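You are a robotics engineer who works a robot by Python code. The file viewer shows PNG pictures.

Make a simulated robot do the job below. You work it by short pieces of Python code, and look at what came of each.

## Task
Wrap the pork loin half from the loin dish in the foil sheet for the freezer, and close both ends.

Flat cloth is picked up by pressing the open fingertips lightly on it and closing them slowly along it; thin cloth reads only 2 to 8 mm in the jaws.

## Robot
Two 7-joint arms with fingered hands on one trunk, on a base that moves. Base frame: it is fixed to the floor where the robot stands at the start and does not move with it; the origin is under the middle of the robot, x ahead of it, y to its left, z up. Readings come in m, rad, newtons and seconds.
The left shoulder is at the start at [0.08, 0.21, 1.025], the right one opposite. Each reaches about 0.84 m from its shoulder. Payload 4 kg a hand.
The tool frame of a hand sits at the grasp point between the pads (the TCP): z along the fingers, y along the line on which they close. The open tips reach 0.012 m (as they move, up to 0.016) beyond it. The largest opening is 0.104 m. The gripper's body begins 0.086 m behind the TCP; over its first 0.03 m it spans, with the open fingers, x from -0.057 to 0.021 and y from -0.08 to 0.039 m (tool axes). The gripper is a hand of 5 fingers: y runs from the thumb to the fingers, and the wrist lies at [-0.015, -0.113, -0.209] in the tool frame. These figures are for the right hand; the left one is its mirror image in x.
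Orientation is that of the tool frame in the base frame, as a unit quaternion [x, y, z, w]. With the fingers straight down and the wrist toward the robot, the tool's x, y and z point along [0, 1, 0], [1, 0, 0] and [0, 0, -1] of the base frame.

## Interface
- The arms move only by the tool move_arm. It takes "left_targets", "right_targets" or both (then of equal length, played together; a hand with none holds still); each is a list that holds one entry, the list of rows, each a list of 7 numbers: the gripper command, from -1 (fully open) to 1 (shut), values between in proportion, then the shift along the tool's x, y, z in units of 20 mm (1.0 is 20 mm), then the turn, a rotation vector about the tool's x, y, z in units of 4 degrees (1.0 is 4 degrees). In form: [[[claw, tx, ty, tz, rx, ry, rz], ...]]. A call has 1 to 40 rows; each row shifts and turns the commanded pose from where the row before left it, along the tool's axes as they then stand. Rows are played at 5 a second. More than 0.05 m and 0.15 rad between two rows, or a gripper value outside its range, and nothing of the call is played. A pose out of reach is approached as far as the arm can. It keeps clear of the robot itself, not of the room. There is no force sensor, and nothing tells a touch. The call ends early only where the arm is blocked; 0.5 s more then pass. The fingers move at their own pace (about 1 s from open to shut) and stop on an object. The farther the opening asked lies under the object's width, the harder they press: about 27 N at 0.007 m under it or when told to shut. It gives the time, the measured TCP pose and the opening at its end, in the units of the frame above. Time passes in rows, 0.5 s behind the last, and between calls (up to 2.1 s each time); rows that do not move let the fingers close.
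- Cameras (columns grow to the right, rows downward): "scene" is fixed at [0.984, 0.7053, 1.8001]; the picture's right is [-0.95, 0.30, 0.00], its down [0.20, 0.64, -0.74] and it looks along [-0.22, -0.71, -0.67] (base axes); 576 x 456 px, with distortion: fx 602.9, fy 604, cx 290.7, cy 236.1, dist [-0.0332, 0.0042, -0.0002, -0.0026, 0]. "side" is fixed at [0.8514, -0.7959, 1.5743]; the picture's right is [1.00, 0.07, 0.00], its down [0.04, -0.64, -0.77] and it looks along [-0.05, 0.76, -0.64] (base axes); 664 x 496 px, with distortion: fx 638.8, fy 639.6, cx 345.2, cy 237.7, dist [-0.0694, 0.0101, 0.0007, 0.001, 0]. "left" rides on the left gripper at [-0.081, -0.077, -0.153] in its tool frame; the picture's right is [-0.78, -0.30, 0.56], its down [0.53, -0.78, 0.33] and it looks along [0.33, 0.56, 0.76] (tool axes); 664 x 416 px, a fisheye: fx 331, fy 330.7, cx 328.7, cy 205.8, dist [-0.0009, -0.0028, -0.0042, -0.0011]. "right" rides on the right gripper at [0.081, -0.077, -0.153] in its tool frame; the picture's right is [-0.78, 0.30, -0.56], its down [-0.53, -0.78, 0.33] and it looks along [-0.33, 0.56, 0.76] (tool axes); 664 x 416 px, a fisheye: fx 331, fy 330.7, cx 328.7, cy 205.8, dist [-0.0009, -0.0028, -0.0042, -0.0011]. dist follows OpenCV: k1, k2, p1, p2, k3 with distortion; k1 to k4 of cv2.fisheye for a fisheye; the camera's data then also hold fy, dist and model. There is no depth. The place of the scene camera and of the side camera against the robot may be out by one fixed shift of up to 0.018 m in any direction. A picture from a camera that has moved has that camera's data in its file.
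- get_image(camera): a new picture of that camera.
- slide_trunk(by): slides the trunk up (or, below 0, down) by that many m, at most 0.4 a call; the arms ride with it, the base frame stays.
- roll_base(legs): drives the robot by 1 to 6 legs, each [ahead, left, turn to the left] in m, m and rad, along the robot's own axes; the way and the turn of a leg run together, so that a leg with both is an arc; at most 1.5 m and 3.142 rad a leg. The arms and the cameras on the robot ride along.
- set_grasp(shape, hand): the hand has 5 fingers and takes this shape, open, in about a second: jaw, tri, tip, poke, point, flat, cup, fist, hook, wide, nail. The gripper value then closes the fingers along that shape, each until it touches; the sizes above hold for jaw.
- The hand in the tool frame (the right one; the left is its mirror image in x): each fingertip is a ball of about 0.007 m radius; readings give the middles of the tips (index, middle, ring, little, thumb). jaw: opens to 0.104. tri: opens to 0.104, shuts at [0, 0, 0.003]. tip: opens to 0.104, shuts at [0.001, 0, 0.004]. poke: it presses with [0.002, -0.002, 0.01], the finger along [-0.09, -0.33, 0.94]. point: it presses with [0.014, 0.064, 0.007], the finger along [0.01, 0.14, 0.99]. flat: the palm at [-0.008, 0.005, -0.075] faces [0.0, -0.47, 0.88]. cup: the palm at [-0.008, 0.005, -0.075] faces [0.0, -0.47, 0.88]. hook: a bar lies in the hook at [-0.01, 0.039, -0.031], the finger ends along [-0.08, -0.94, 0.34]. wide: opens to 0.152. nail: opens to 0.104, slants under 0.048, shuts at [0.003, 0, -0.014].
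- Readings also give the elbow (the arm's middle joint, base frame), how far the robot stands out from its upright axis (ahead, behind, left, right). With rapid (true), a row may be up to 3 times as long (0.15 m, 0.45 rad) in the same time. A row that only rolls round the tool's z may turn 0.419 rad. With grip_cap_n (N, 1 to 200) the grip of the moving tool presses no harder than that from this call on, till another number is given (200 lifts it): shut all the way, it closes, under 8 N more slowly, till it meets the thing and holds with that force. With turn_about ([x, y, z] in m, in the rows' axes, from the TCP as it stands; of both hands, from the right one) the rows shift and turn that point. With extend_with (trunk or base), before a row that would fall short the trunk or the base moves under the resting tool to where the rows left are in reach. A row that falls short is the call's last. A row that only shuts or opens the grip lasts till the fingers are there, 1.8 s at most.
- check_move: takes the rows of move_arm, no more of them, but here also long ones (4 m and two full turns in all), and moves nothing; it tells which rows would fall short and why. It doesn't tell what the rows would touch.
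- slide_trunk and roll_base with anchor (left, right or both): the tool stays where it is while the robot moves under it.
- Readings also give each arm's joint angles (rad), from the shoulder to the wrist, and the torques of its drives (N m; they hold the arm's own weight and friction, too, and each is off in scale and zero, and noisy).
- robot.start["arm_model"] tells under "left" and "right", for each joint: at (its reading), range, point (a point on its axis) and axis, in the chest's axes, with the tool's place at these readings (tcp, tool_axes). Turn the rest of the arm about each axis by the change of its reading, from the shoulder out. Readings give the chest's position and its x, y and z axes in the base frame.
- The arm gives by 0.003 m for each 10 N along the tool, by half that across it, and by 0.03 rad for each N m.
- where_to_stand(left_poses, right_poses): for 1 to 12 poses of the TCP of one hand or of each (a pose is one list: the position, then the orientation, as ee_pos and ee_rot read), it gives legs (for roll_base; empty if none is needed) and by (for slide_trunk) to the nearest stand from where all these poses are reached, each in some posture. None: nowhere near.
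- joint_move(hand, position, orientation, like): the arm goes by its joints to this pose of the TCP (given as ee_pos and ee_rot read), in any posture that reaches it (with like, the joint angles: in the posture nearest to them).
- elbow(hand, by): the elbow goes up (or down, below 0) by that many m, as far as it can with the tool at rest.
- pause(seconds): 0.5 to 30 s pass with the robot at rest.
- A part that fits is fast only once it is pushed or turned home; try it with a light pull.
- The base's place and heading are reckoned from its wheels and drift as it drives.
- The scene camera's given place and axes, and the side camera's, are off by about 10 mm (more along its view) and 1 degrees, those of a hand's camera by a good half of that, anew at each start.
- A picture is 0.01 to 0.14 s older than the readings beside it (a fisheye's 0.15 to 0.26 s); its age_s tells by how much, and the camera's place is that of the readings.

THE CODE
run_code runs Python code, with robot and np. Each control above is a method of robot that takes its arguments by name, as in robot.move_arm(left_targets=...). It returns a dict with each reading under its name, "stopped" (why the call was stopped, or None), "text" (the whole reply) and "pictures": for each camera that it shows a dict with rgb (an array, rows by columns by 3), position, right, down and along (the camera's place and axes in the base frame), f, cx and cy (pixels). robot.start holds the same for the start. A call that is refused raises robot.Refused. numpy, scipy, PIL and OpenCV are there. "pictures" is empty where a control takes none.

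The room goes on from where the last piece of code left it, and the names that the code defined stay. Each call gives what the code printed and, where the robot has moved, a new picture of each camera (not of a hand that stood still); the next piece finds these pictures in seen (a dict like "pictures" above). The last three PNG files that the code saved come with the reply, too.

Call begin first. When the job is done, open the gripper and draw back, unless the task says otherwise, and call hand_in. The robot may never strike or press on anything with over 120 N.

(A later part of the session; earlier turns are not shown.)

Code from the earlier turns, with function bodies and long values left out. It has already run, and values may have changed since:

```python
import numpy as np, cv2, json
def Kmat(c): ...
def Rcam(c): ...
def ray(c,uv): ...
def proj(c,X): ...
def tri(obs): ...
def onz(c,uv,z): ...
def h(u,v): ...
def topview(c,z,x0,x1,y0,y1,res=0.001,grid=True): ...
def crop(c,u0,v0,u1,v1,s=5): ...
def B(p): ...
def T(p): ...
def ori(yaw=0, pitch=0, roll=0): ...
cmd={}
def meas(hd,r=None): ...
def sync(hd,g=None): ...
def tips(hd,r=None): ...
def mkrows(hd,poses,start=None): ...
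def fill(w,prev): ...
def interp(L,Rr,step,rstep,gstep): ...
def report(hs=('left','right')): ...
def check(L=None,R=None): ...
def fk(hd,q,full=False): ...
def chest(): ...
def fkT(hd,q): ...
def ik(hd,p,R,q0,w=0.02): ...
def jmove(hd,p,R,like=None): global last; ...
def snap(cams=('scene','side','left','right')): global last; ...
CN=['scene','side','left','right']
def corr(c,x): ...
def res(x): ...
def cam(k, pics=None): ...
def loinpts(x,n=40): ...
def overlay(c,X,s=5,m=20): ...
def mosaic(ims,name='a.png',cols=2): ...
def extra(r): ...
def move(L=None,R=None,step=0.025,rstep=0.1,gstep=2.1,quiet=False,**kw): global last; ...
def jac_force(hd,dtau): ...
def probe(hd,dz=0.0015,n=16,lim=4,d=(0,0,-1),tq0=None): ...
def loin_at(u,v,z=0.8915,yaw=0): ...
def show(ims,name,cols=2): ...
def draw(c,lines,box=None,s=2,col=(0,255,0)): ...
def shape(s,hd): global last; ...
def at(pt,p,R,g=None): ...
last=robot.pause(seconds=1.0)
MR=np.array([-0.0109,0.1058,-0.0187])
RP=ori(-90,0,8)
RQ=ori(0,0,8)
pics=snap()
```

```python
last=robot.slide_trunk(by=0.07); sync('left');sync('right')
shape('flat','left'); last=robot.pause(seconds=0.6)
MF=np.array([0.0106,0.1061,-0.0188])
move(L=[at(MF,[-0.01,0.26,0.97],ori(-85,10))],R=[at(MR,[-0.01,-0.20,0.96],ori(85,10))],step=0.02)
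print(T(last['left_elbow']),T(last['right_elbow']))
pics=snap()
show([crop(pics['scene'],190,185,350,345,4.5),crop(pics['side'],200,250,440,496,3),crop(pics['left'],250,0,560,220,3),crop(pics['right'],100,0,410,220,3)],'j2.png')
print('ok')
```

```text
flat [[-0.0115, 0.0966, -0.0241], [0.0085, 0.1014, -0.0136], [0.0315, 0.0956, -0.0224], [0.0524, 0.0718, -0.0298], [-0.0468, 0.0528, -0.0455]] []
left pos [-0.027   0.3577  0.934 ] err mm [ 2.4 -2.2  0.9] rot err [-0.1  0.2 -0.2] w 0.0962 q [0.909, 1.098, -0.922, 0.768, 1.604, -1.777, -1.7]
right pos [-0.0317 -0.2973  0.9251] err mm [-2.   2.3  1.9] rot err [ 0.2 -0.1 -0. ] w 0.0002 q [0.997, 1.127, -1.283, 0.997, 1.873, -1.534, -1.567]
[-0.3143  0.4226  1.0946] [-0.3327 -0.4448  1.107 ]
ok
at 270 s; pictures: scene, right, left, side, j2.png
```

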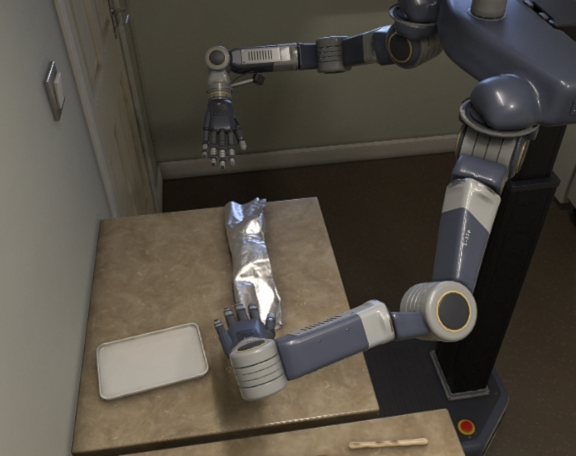

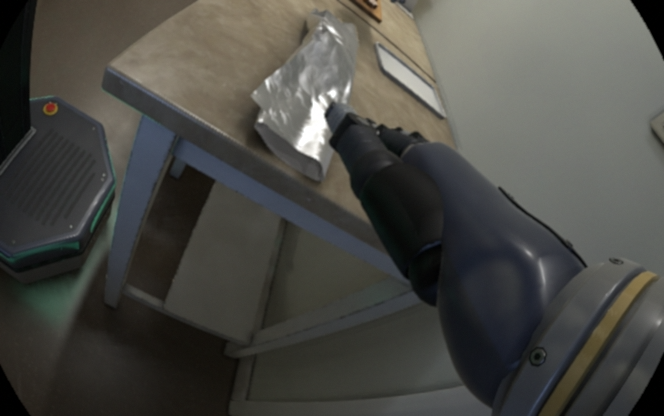

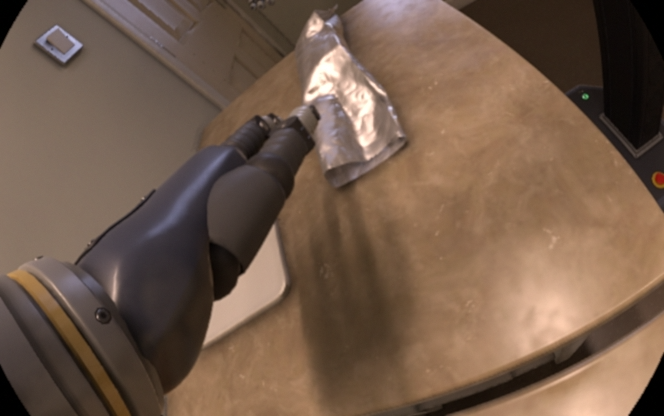

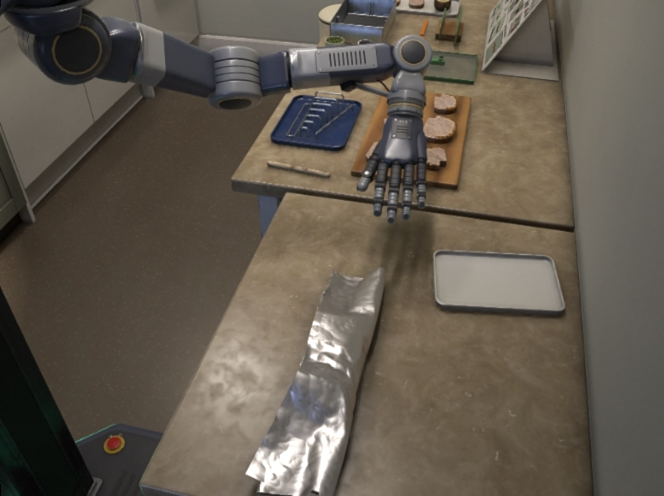

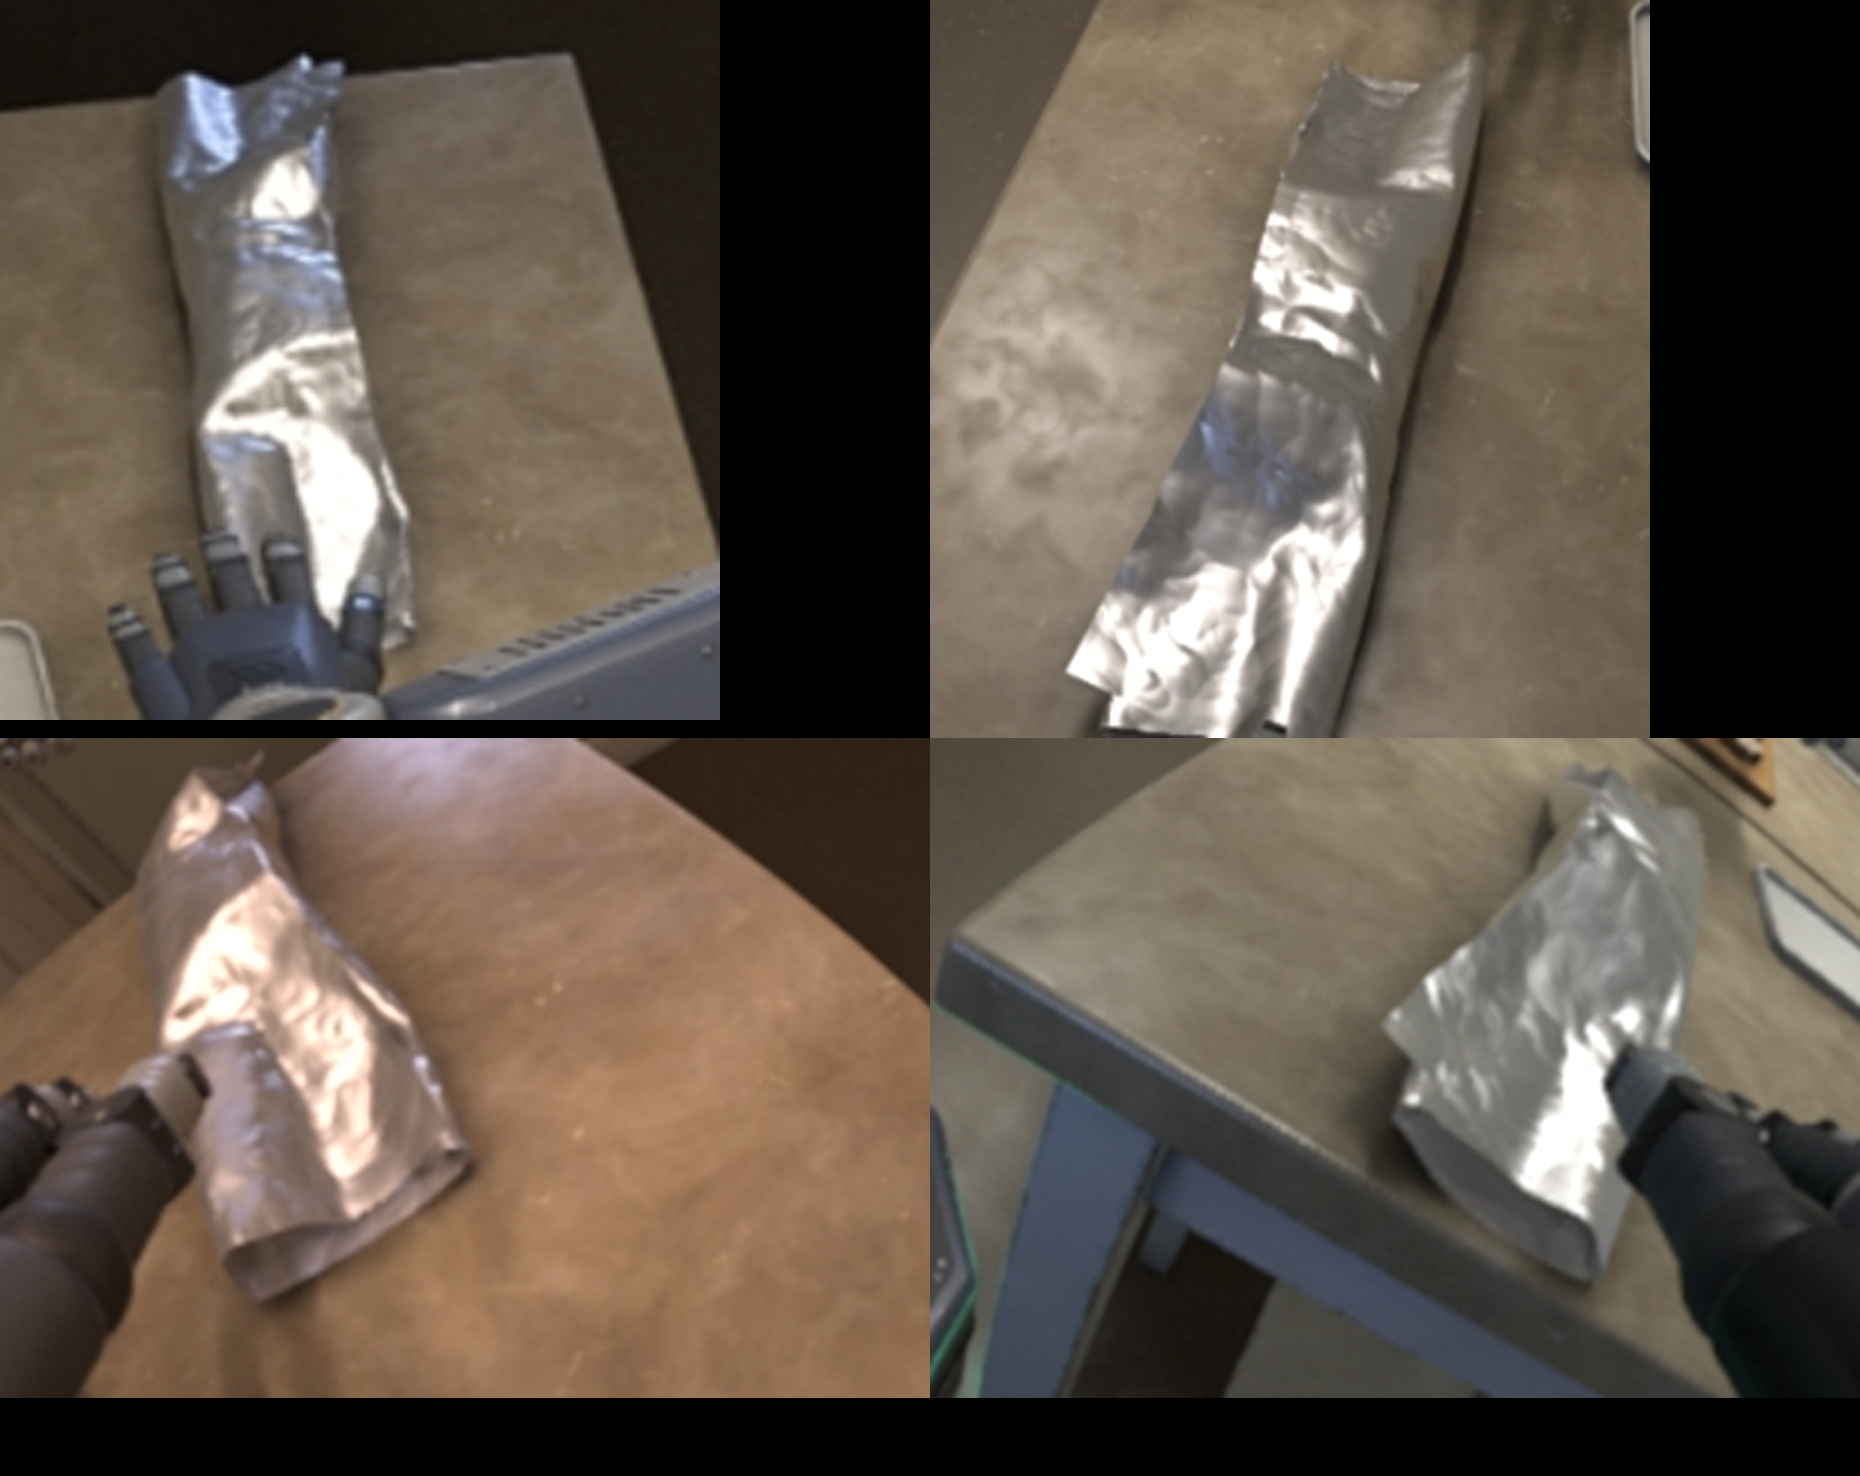

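```python
cs,cd,cl,cr=[cam(k,pics) for k in CN]
print('L far-bottom',tri([(cl,(336,187.3)),(cs,(242.4,334))]))
print('L far-top',tri([(cl,(326,169)),(cs,(242.4,326)),(cd,(380.7,268.3))]))
print('L near',tri([(cl,(406,140)),(cs,(282.4,326)),(cd,(335.7,271))]))
print('R near',tri([(cr,(255.7,124.7)),(cs,(257.8,197.2))]))
print('R flap',tri([(cr,(251,94)),(cs,(266.7,199.4)),(cd,(245,473))]))
print('R far-top',tri([(cr,(320,160.7)),(cs,(231,201))]))
def topT(c,z,u0,u1,v0,v1,res=0.0005):
    us=np.arange(u1,u0,-res); vs=np.arange(v1,v0,-res)
    X,Y=np.meshgrid(us,vs,indexing='ij')
    uv=proj(c,np.stack([X.ravel(),Y.ravel(),np.full(X.size,z)],1)).reshape(X.shape+(2,)).astype(np.float32)
    im=cv2.remap(c['rgb'],uv[...,0],uv[...,1],cv2.INTER_CUBIC)
    for x in np.arange(np.ceil(u0*20)/20,u1,0.05):
        r=int((u1-x)/res); cv2.line(im,(0,r),(im.shape[1],r),(0,200,0),1); cv2.putText(im,'%.2f'%x,(2,r-2),0,0.45,(255,255,0),1)
    for y in np.arange(np.ceil(v0*20)/20,v1,0.05):
        r=int((v1-y)/res); cv2.line(im,(r,0),(r,im.shape[0]),(0,200,0),1); cv2.putText(im,'%.2f'%y,(r+2,12),0,0.45,(255,255,0),1)
    return im
show([topT(cs,0.885,-0.15,0.05,-0.22,0.28),topT(cd,0.885,-0.15,0.05,-0.22,0.28)],'j3.png',1)
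print('ok')
```

```text
L far-bottom (array([-0.014 ,  0.2364,  0.8696]), [0.0006, 0.0006])
L far-top (array([-0.0179,  0.2327,  0.8911]), [0.0025, 0.0032, 0.001])
L near (array([-0.0934,  0.2322,  0.8711]), [0.0015, 0.0009, 0.0015])
R near (array([-0.09  , -0.1669,  0.8836]), [0.0011, 0.0011])
R flap (array([-0.1087, -0.1466,  0.8914]), [0.0028, 0.0021, 0.002])
R far-top (array([-0.0234, -0.1627,  0.8843]), [0.002, 0.002])
ok
at 270 s; pictures: j3.png
```

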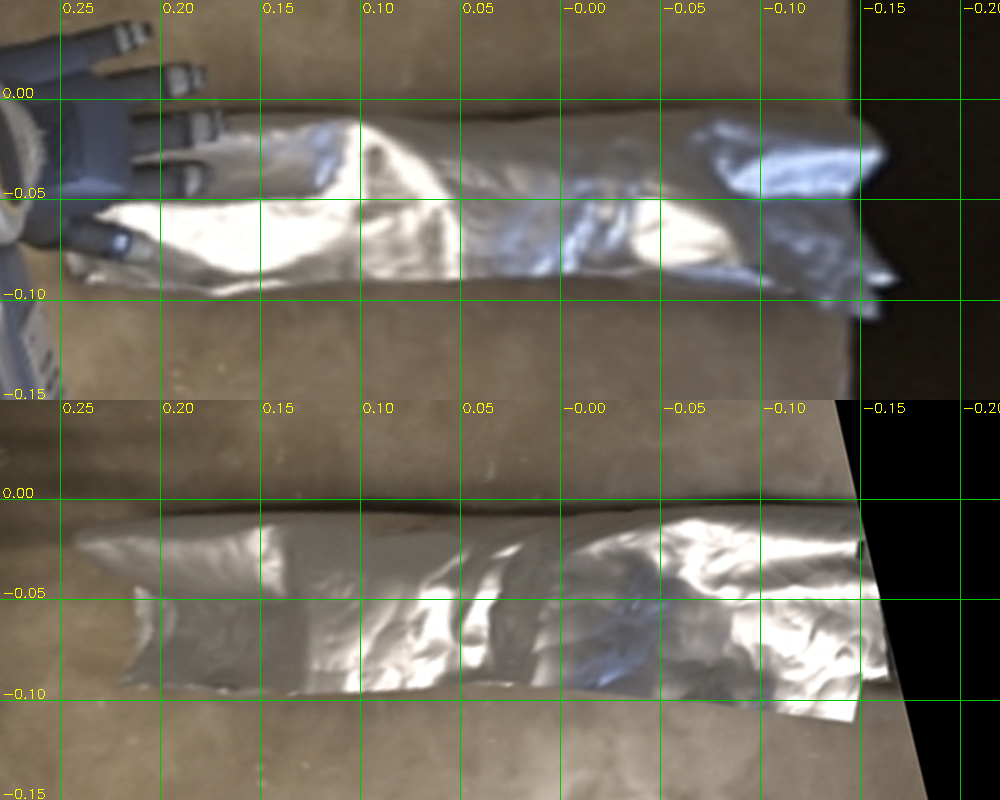

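```python
RLf=ori(-90,18,0); RRf=ori(90,18,0)
check(L=[at(MF,[-0.048,0.165,0.94],RLf),at(MF,[-0.048,0.15,0.874],RLf)],R=[at(MR,[-0.048,-0.095,0.94],RRf),at(MR,[-0.048,-0.08,0.874],RRf)])
move(L=[at(MF,[-0.048,0.165,0.94],RLf)],R=[at(MR,[-0.048,-0.095,0.94],RRf)],step=0.02)
move(L=[at(MF,[-0.048,0.16,0.91],RLf)],R=[at(MR,[-0.048,-0.09,0.91],RRf)],step=0.008)
tq={h:np.array(last[h+'_joint torques']) for h in ('left','right')}
def forces():
    for h_ in ('left','right'): print(h_,'mid tip',tips(h_)[1],'minz',tips(h_)[:,2].min().round(4),'F',np.round(jac_force(h_,np.array(last[h_+'_joint torques'])-tq[h_]),1))
for z,d in ((0.89,0.004),(0.882,0.008),(0.877,0.010)):
    move(L=[at(MF,[-0.048,0.16-d,z],RLf)],R=[at(MR,[-0.048,-0.09+d,z],RRf)],step=0.004,quiet=True); forces()
```

```text
every row is in reach
left fingertips at the last pose, as now bent (base frame): [[0.792, -0.106, 0.878], [0.812, -0.121, 0.876], [0.835, -0.115, 0.878], [0.861, -0.092, 0.877], [0.771, -0.059, 0.887]]
right fingertips at the last pose, as now bent (base frame): [[0.754, -0.354, 0.874], [0.778, -0.345, 0.876], [0.797, -0.357, 0.878], [0.815, -0.387, 0.879], [0.719, -0.393, 0.887]]
left pos [-0.0578  0.2569  0.8905] err mm [ 0.8 -3.2  1.2] rot err [-0.2  0.1 -0.4] w 0.0962 q [0.916, 0.862, -0.96, 0.988, 1.63, -1.712, -1.665]
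right pos [-0.0582 -0.1884  0.8911] err mm [0.7 1.4 1.6] rot err [ 0.  -0.2  0.2] w 0.0002 q [0.97, 0.942, -1.337, 1.169, 1.871, -1.417, -1.541]
left pos [-0.058   0.2545  0.8598] err mm [ 0.6 -0.6  0.5] rot err [-0.3  0.2 -0.4] w 0.0962 q [0.89, 0.831, -0.965, 0.92, 1.604, -1.676, -1.738]
right pos [-0.0591 -0.1834  0.8612] err mm [-0.2  1.4  1.7] rot err [ 0.1 -0.2  0.1] w 0.0002 q [0.948, 0.906, -1.365, 1.108, 1.864, -1.382, -1.607]
left mid tip [-0.0488  0.1541  0.892 ] minz 0.892 F [-0.1  0.6  0.3]
right mid tip [-0.0494 -0.0843  0.8915] minz 0.8896 F [0.4 0.4 0.1]
left mid tip [-0.0493  0.1516  0.8851] minz 0.8851 F [-0.3  0.3  0.9]
right mid tip [-0.0503 -0.0801  0.8838] minz 0.8819 F [1.  0.4 0.1]
left mid tip [-0.0486  0.1506  0.8792] minz 0.8792 F [ 0.6  0.1 -0.1]
right mid tip [-0.0486 -0.0795  0.8789] minz 0.8775 F [-0.7 -1.3  1.6]
at 277 s; pictures: scene, right, left, side
```

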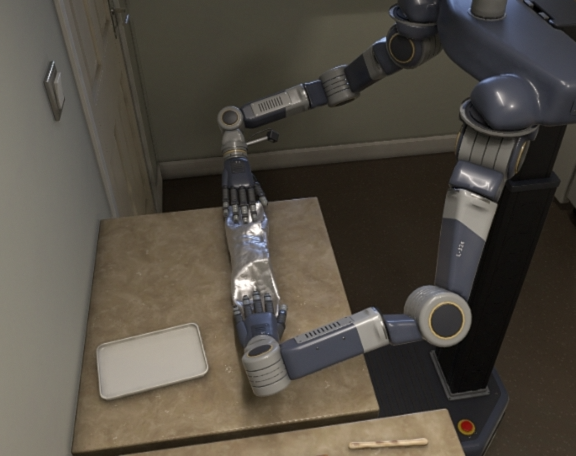

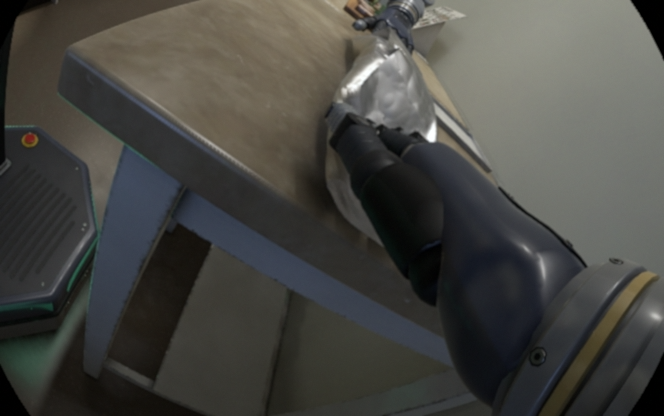

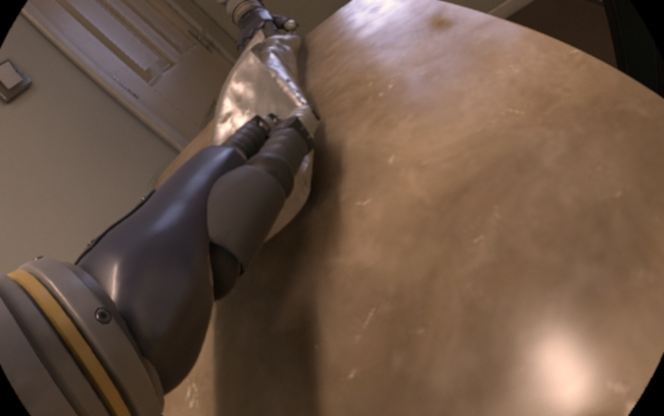

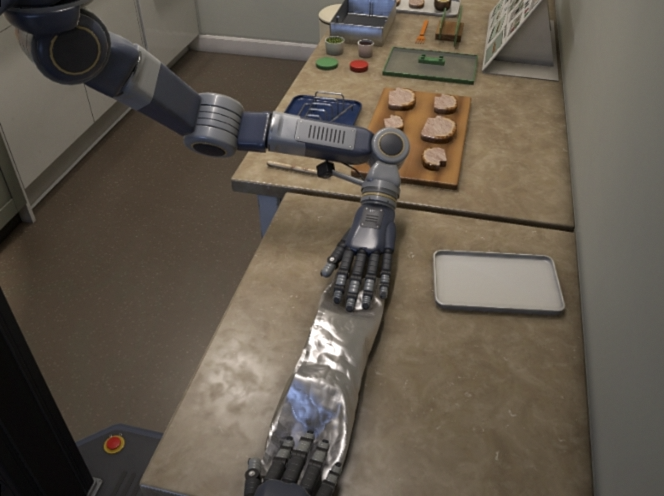

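```python
def press_both(lim=3.0,n=8,dz=0.0015,hs=('left','right')):
    done={h_:False for h_ in hs}
    for i in range(n):
        a={}
        for h_ in hs:
            if not done[h_]: a['L' if h_=='left' else 'R']=[(cmd[h_][0]-[0,0,dz],None)]
        if not a: break
        move(**a,quiet=True)
        for h_ in hs:
            F=jac_force(h_,np.array(last[h_+'_joint torques'])-tq[h_])
            if F[2]>lim: done[h_]=True
    for h_ in hs: print(h_,'tipz',np.round(tips(h_)[:,2],4),'F',np.round(jac_force(h_,np.array(last[h_+'_joint torques'])-tq[h_]),1))
press_both(3.5)
move(L=[at(MF,[-0.048,0.16,0.92],RLf),at(MF,[-0.01,0.26,0.97],ori(-85,10))],R=[at(MR,[-0.048,-0.09,0.92],RRf),at(MR,[-0.01,-0.20,0.96],ori(85,10))],step=0.015)
pics=snap()
def std(name,pics): show([crop(pics['scene'],190,185,350,345,4.5),crop(pics['side'],200,250,440,496,3),crop(pics['left'],250,0,560,220,3),crop(pics['right'],100,0,410,220,3)],name)
std('j4.png',pics)
print('ok')
```

```text
left tipz [0.8708 0.8694 0.8699 0.87   0.8795] F [ 0.6 -0.5  1.1]
right tipz [0.8669 0.8702 0.8709 0.8695 0.8792] F [0.2 0.7 3.1]
left pos [-0.0279  0.3594  0.9338] err mm [ 1.5 -0.5  0.7] rot err [-0.4 -0.2 -0.6] w 0.0962 q [0.909, 1.094, -0.92, 0.759, 1.604, -1.778, -1.721]
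right pos [-0.0293 -0.2987  0.9248] err mm [0.4 0.9 1.6] rot err [0.4 0.1 0.2] w 0.0961 q [0.99, 1.131, -1.286, 0.979, 1.878, -1.539, -1.578]
ok
at 285 s; pictures: scene, right, left, side, j4.png
```

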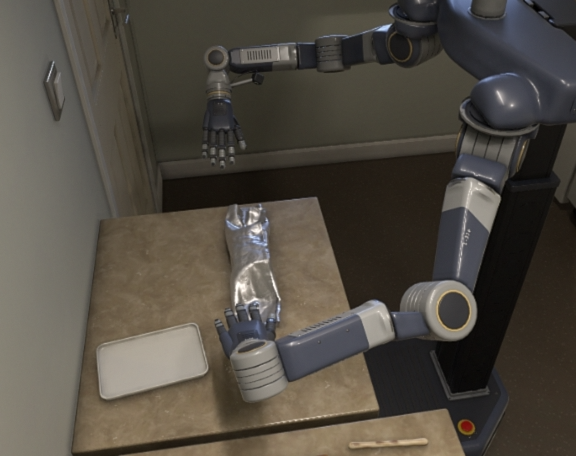

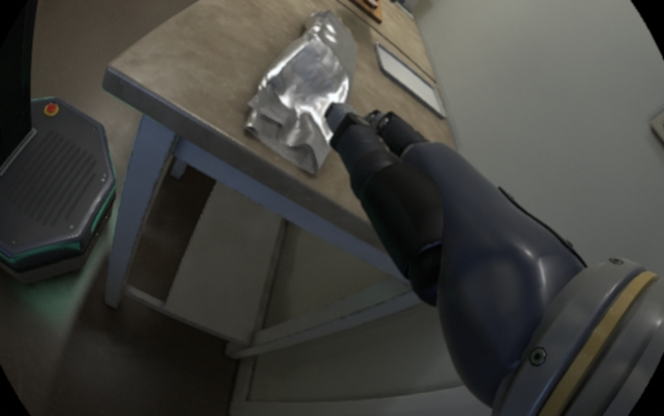

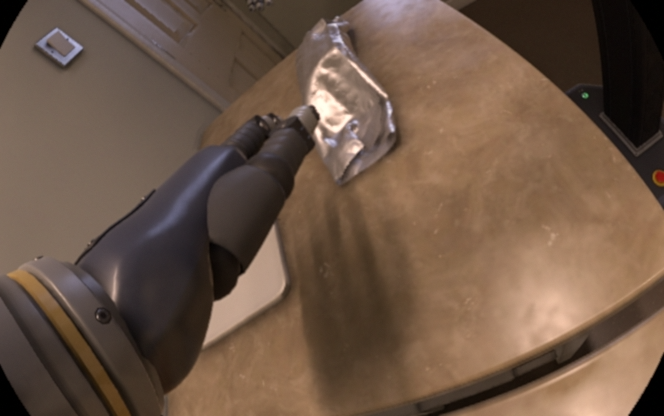

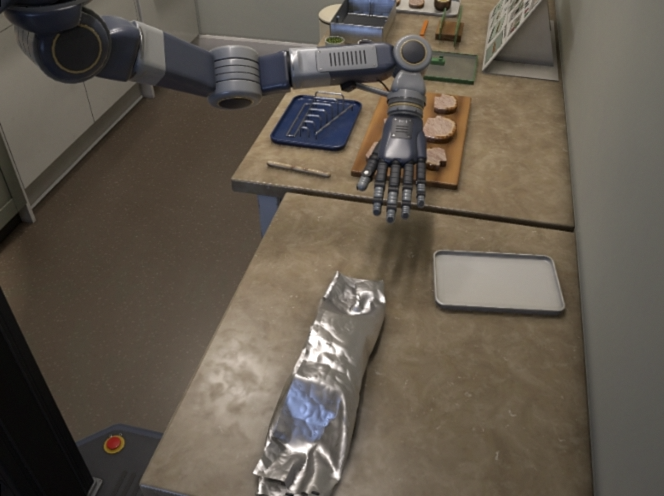

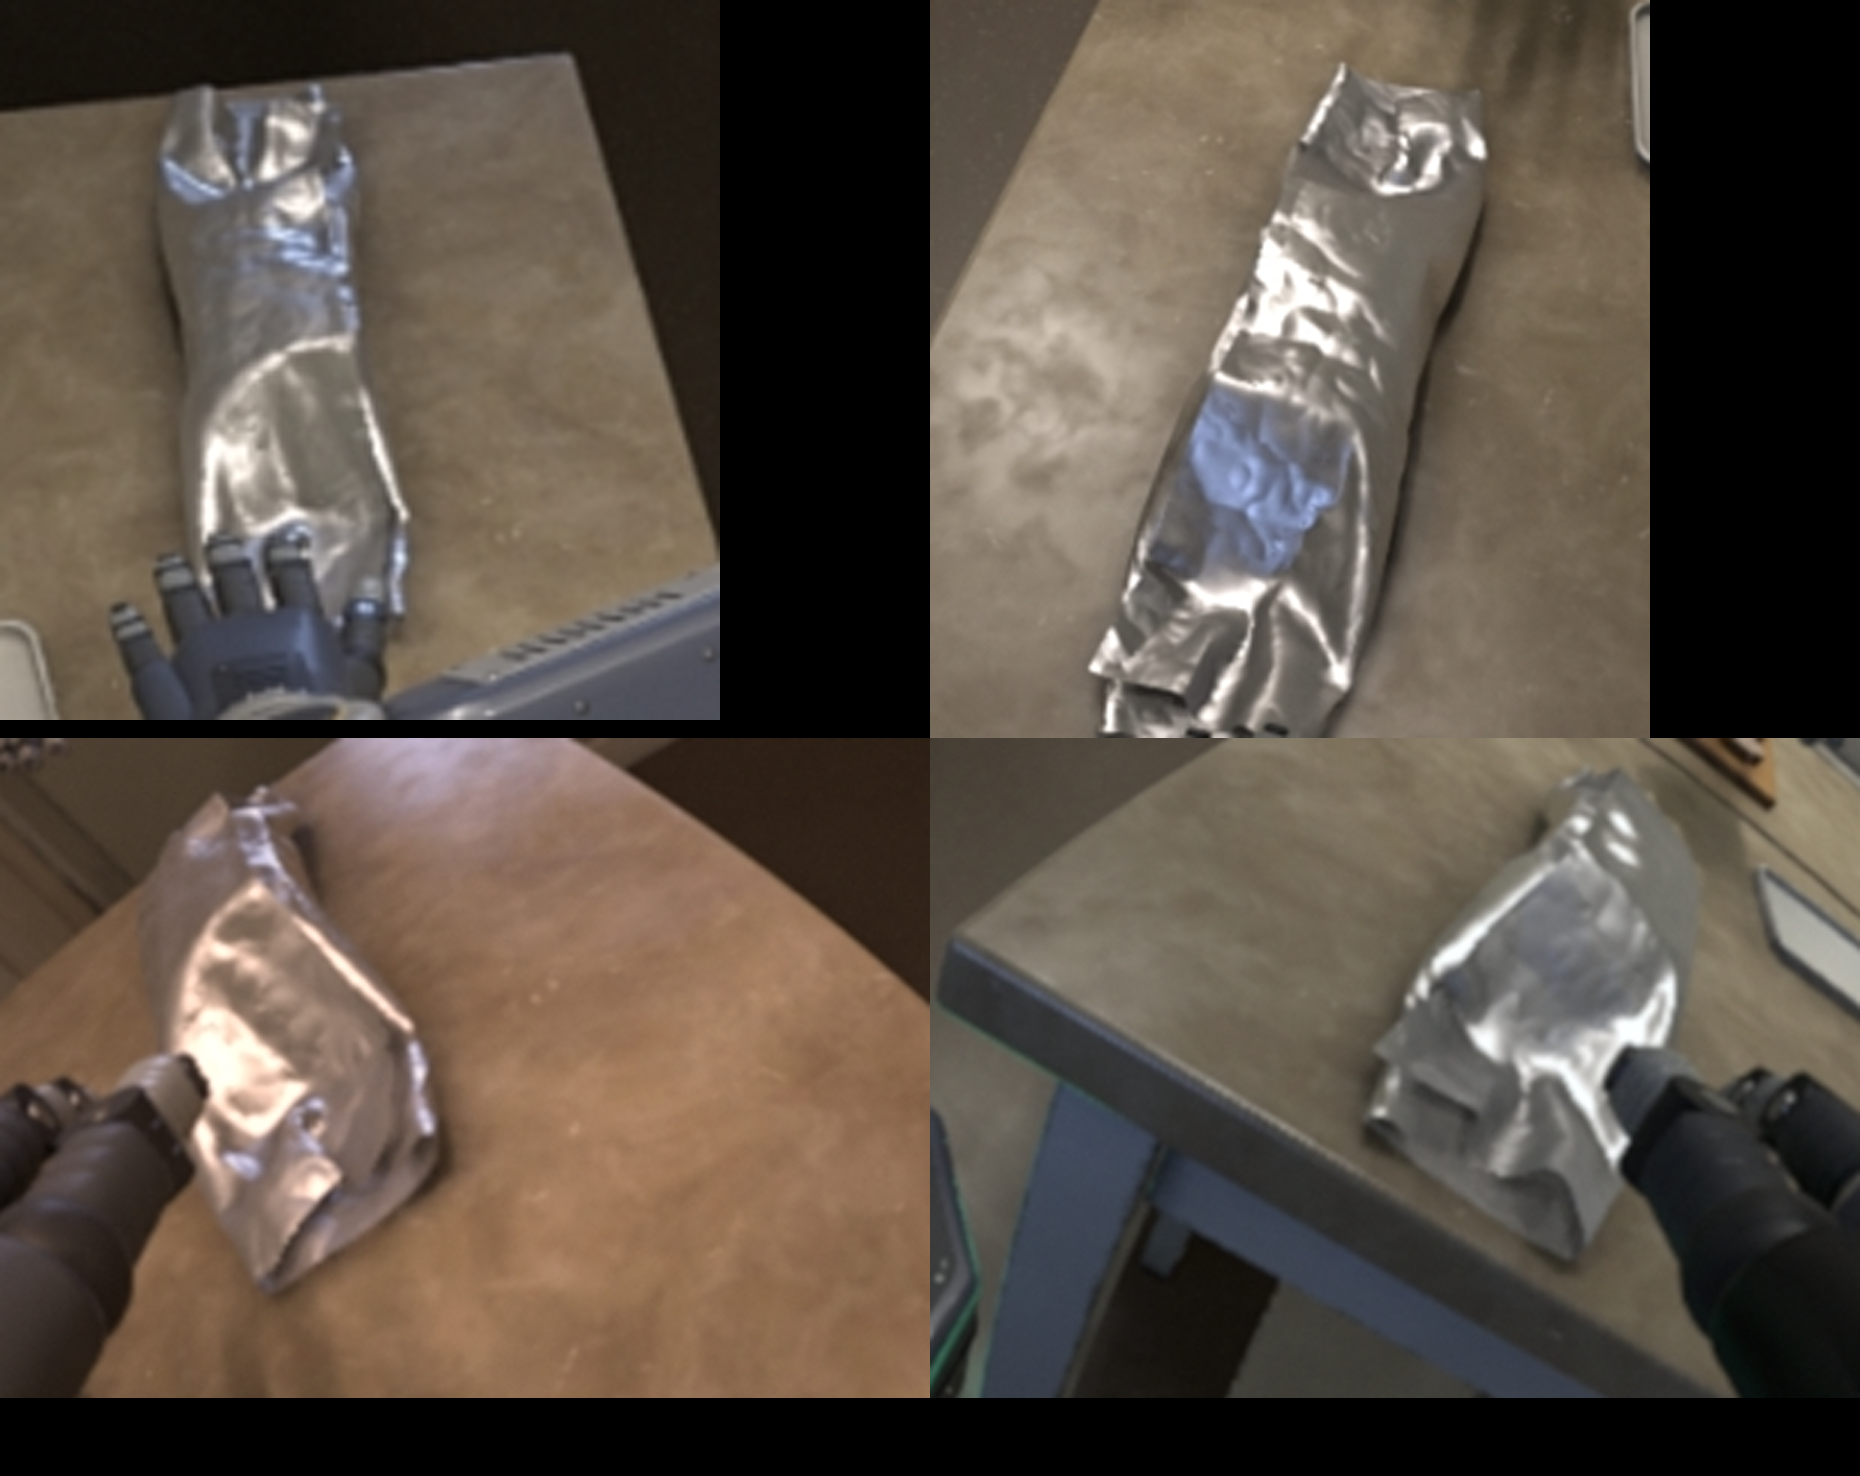

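```python
RLf=ori(-90,21,0); RRf=ori(90,21,0)
move(L=[at(MF,[-0.036,0.17,0.92],RLf)],R=[at(MR,[-0.036,-0.10,0.92],RRf)],step=0.02)
for u in (-0.036,-0.064):
    move(L=[at(MF,[u,0.165,0.90],RLf)],R=[at(MR,[u,-0.095,0.90],RRf)],step=0.01,quiet=True)
    tq={h_:np.array(last[h_+'_joint torques']) for h_ in ('left','right')}
    move(L=[at(MF,[u,0.160,0.874],RLf)],R=[at(MR,[u,-0.09,0.874],RRf)],step=0.004,quiet=True)
    press_both(3.0,n=5)
    move(L=[at(MF,[u,0.165,0.90],RLf)],R=[at(MR,[u,-0.095,0.90],RRf)],step=0.01,quiet=True)
move(L=[at(MF,[-0.048,0.17,0.93],RLf),at(MF,[-0.01,0.27,0.95],ori(-85,10))],R=[at(MR,[-0.048,-0.10,0.93],RRf),at(MR,[-0.01,-0.21,0.94],ori(85,10))],step=0.015)
pics=snap()
std('j5.png',pics)
print('ok')
```

```text
left pos [-0.0456  0.261   0.8668] err mm [ 1.  -1.3  2.4] rot err [ 0.3 -0.  -0.6] w 0.0962 q [0.843, 0.88, -0.939, 0.803, 1.658, -1.702, -1.798]
right pos [-0.0476 -0.1903  0.8667] err mm [-0.7  1.8  2.1] rot err [ 0.  -0.2  0.2] w 0.0961 q [0.902, 0.913, -1.295, 1.011, 1.899, -1.436, -1.663]
left tipz [0.8703 0.8692 0.8694 0.8682 0.8769] F [ 0.6 -0.2  0.4]
right tipz [0.8725 0.8719 0.8721 0.8713 0.8784] F [0.6 0.3 1.3]
left tipz [0.8702 0.8682 0.8692 0.8692 0.8766] F [ 1.9 -0.6  0.7]
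right tipz [0.8714 0.8708 0.8709 0.8706 0.8773] F [1.6 0.2 0.9]
left pos [-0.0269  0.3685  0.9135] err mm [ 2.5 -1.4  0.4] rot err [-0.2 -0.3 -0.3] w 0.0962 q [0.892, 1.098, -0.927, 0.677, 1.593, -1.761, -1.787]
right pos [-0.0318 -0.3096  0.9062] err mm [-2.1 -0.   3. ] rot err [ 0.1 -0.2  0.3] w 0.0961 q [0.991, 1.107, -1.283, 0.934, 1.854, -1.541, -1.637]
ok
at 304 s; pictures: scene, right, left, side, j5.png
```

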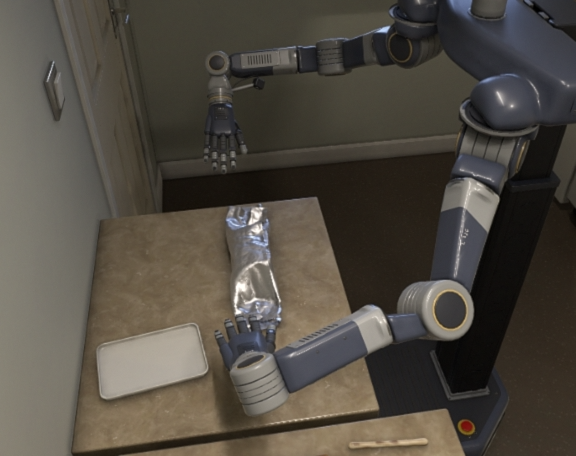

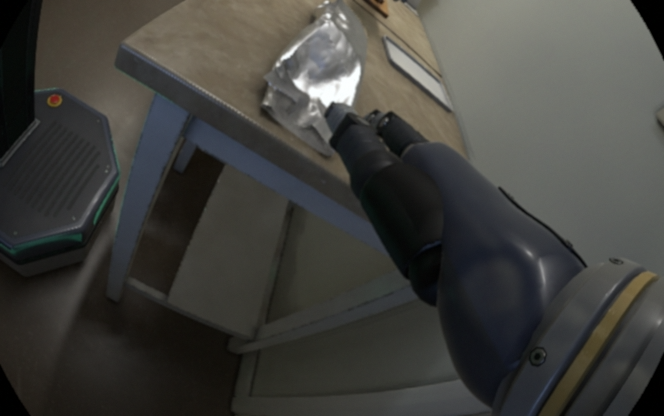

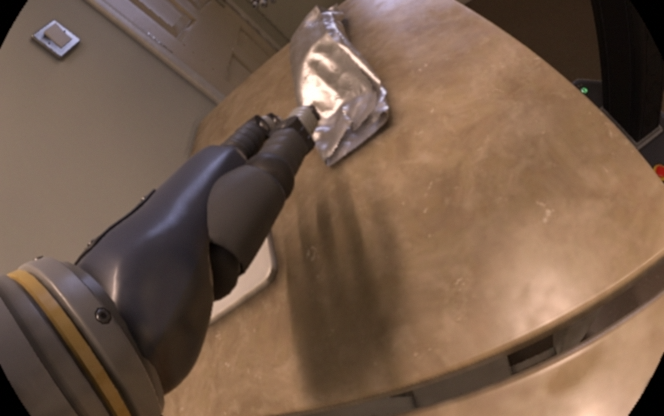

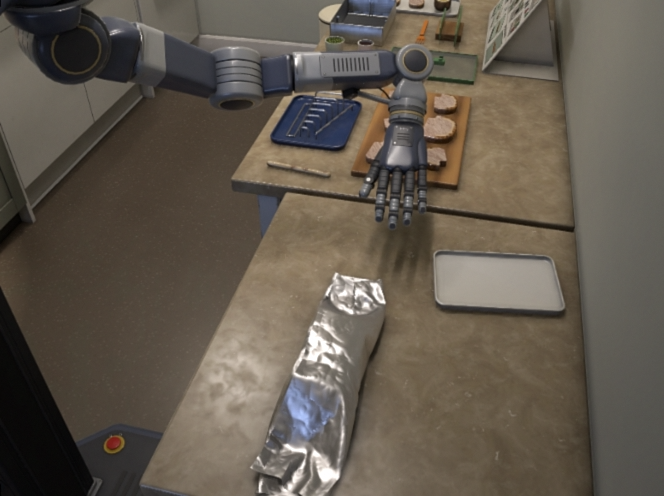

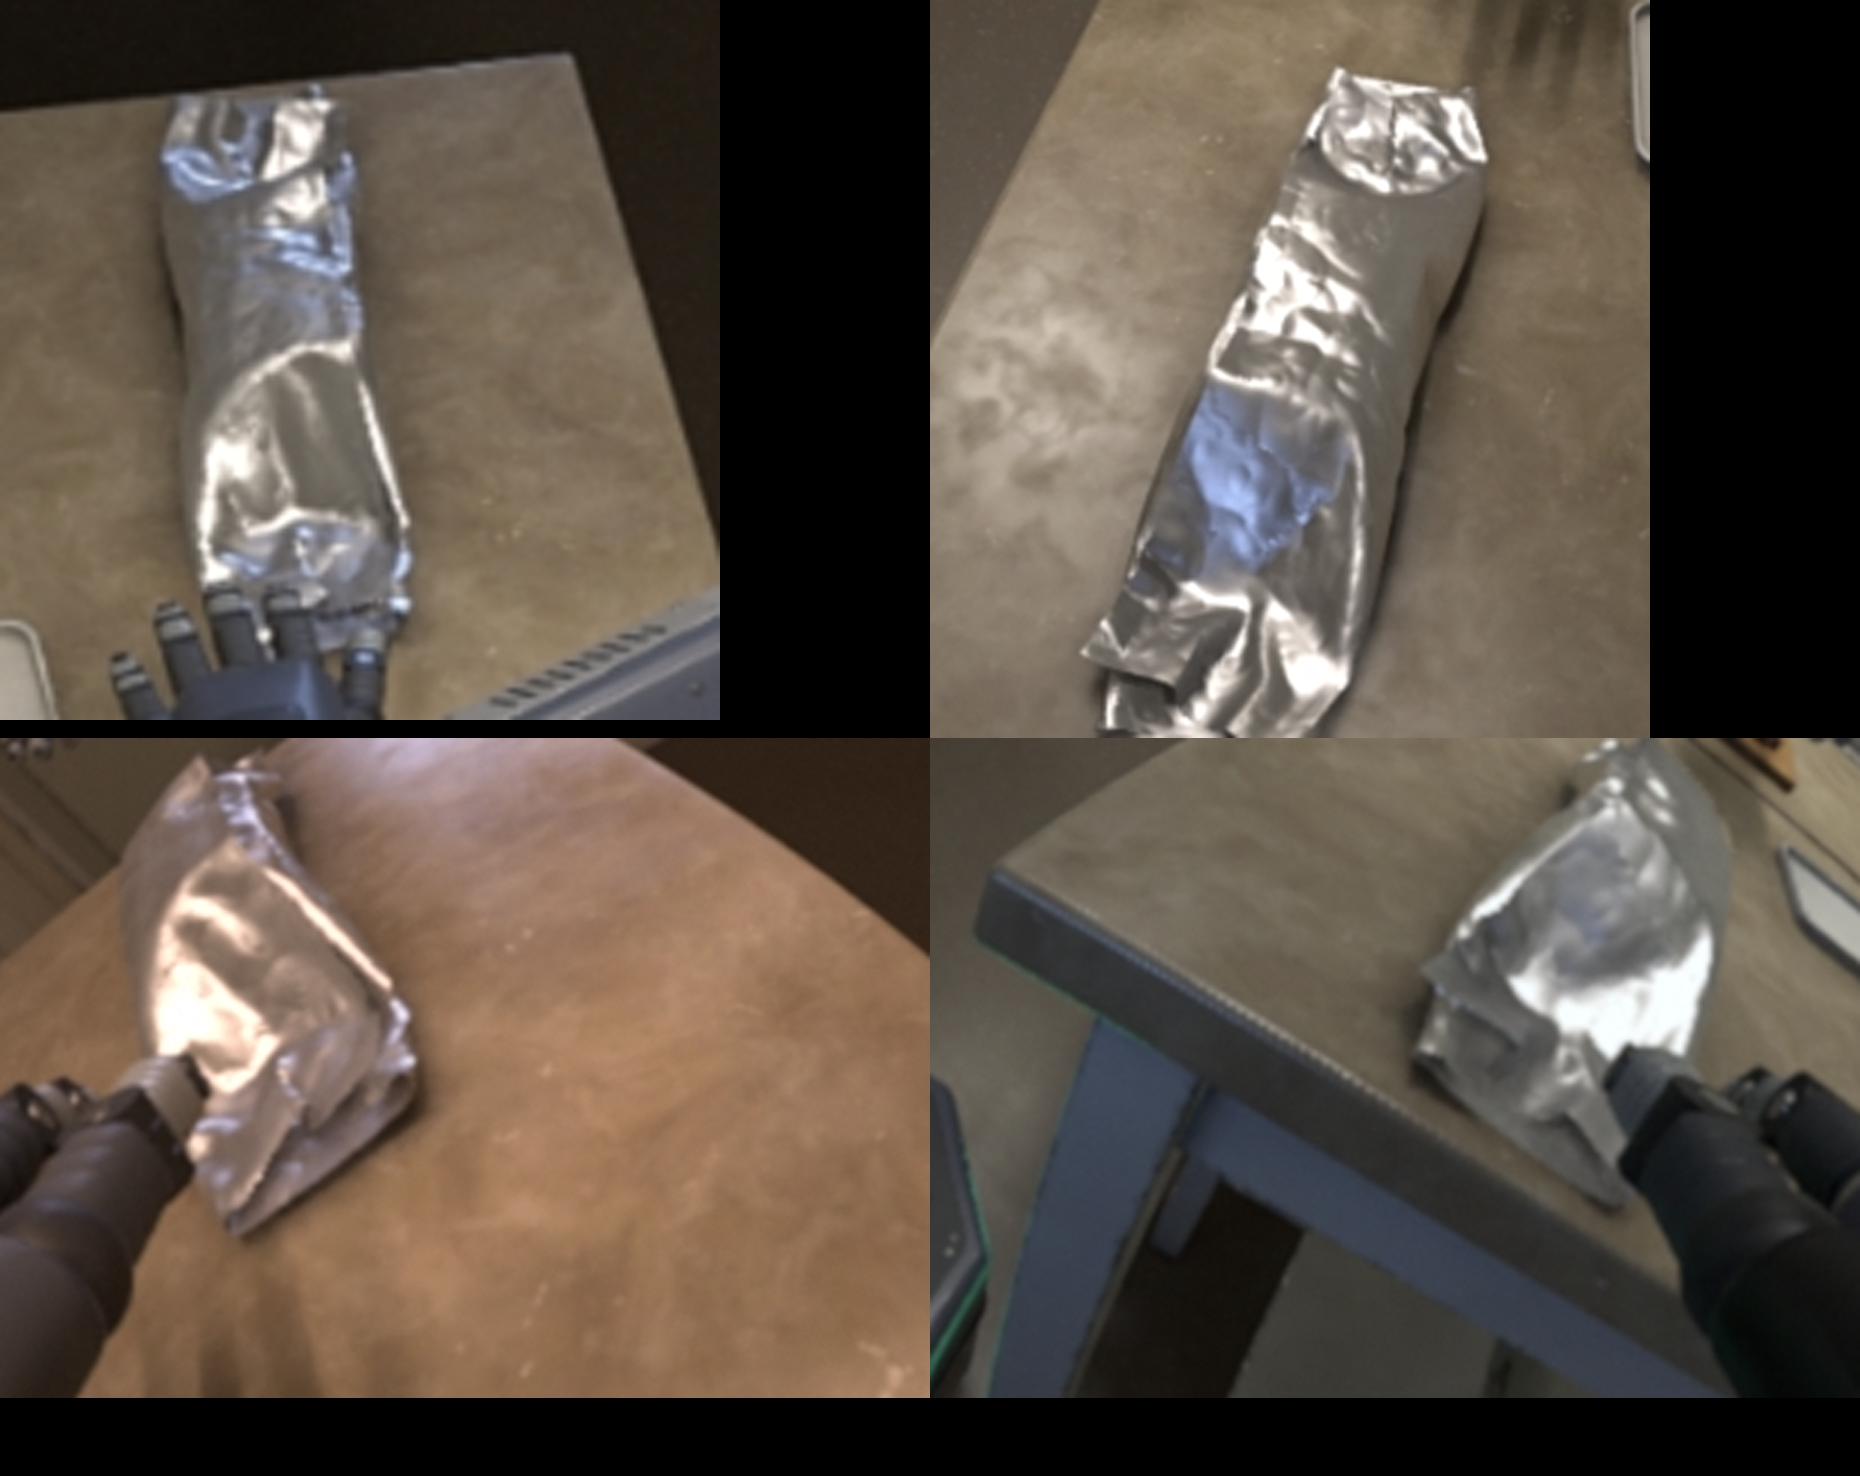

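```python
move(L=[at(MF,[-0.03,0.22,1.0],ori(-60,5))],step=0.02)
shape('jaw','left'); sync('left')
RQ=ori(0,0,5)
move(L=[([-0.06,0.12,1.0],ori(-20,0,5),-1),([-0.047,0.040,0.97],RQ,-1)],step=0.02)
pics=snap()
show([overlay(cam(k,pics),loin_at(-0.045,0.036,0.887,np.pi/2),3,50) for k in CN],'l7.png')
print(tips('left'))
```

```text
left pos [-0.0895  0.3048  0.9731] err mm [1.7 0.  1.1] rot err [-0.1  0.1 -0.1] w 0.0962 q [1.246, 0.843, -0.988, 1.588, 1.412, -1.625, -0.962]
jaw [[-0.0061, 0.0586, 0.002], [0.0105, 0.0615, 0.004], [0.0272, 0.0663, -0.0018], [0.0439, 0.0592, -0.0206], [-0.009, -0.052, 0.0043]] []
left pos [-0.0491  0.0382  0.9704] err mm [-2.1 -1.8  0.4] rot err [-0.1  0.3 -0.4] w 0.1039 q [0.271, 0.871, -1.152, 1.765, 0.251, -1.761, 0.935]
[[ 0.0102  0.032   0.9668]
 [ 0.0107  0.0494  0.966 ]
 [ 0.011   0.065   0.9729]
 [ 0.0077  0.0787  0.9924]
 [-0.109   0.0383  0.9684]]
at 311 s; pictures: scene, left, side, l7.png
```

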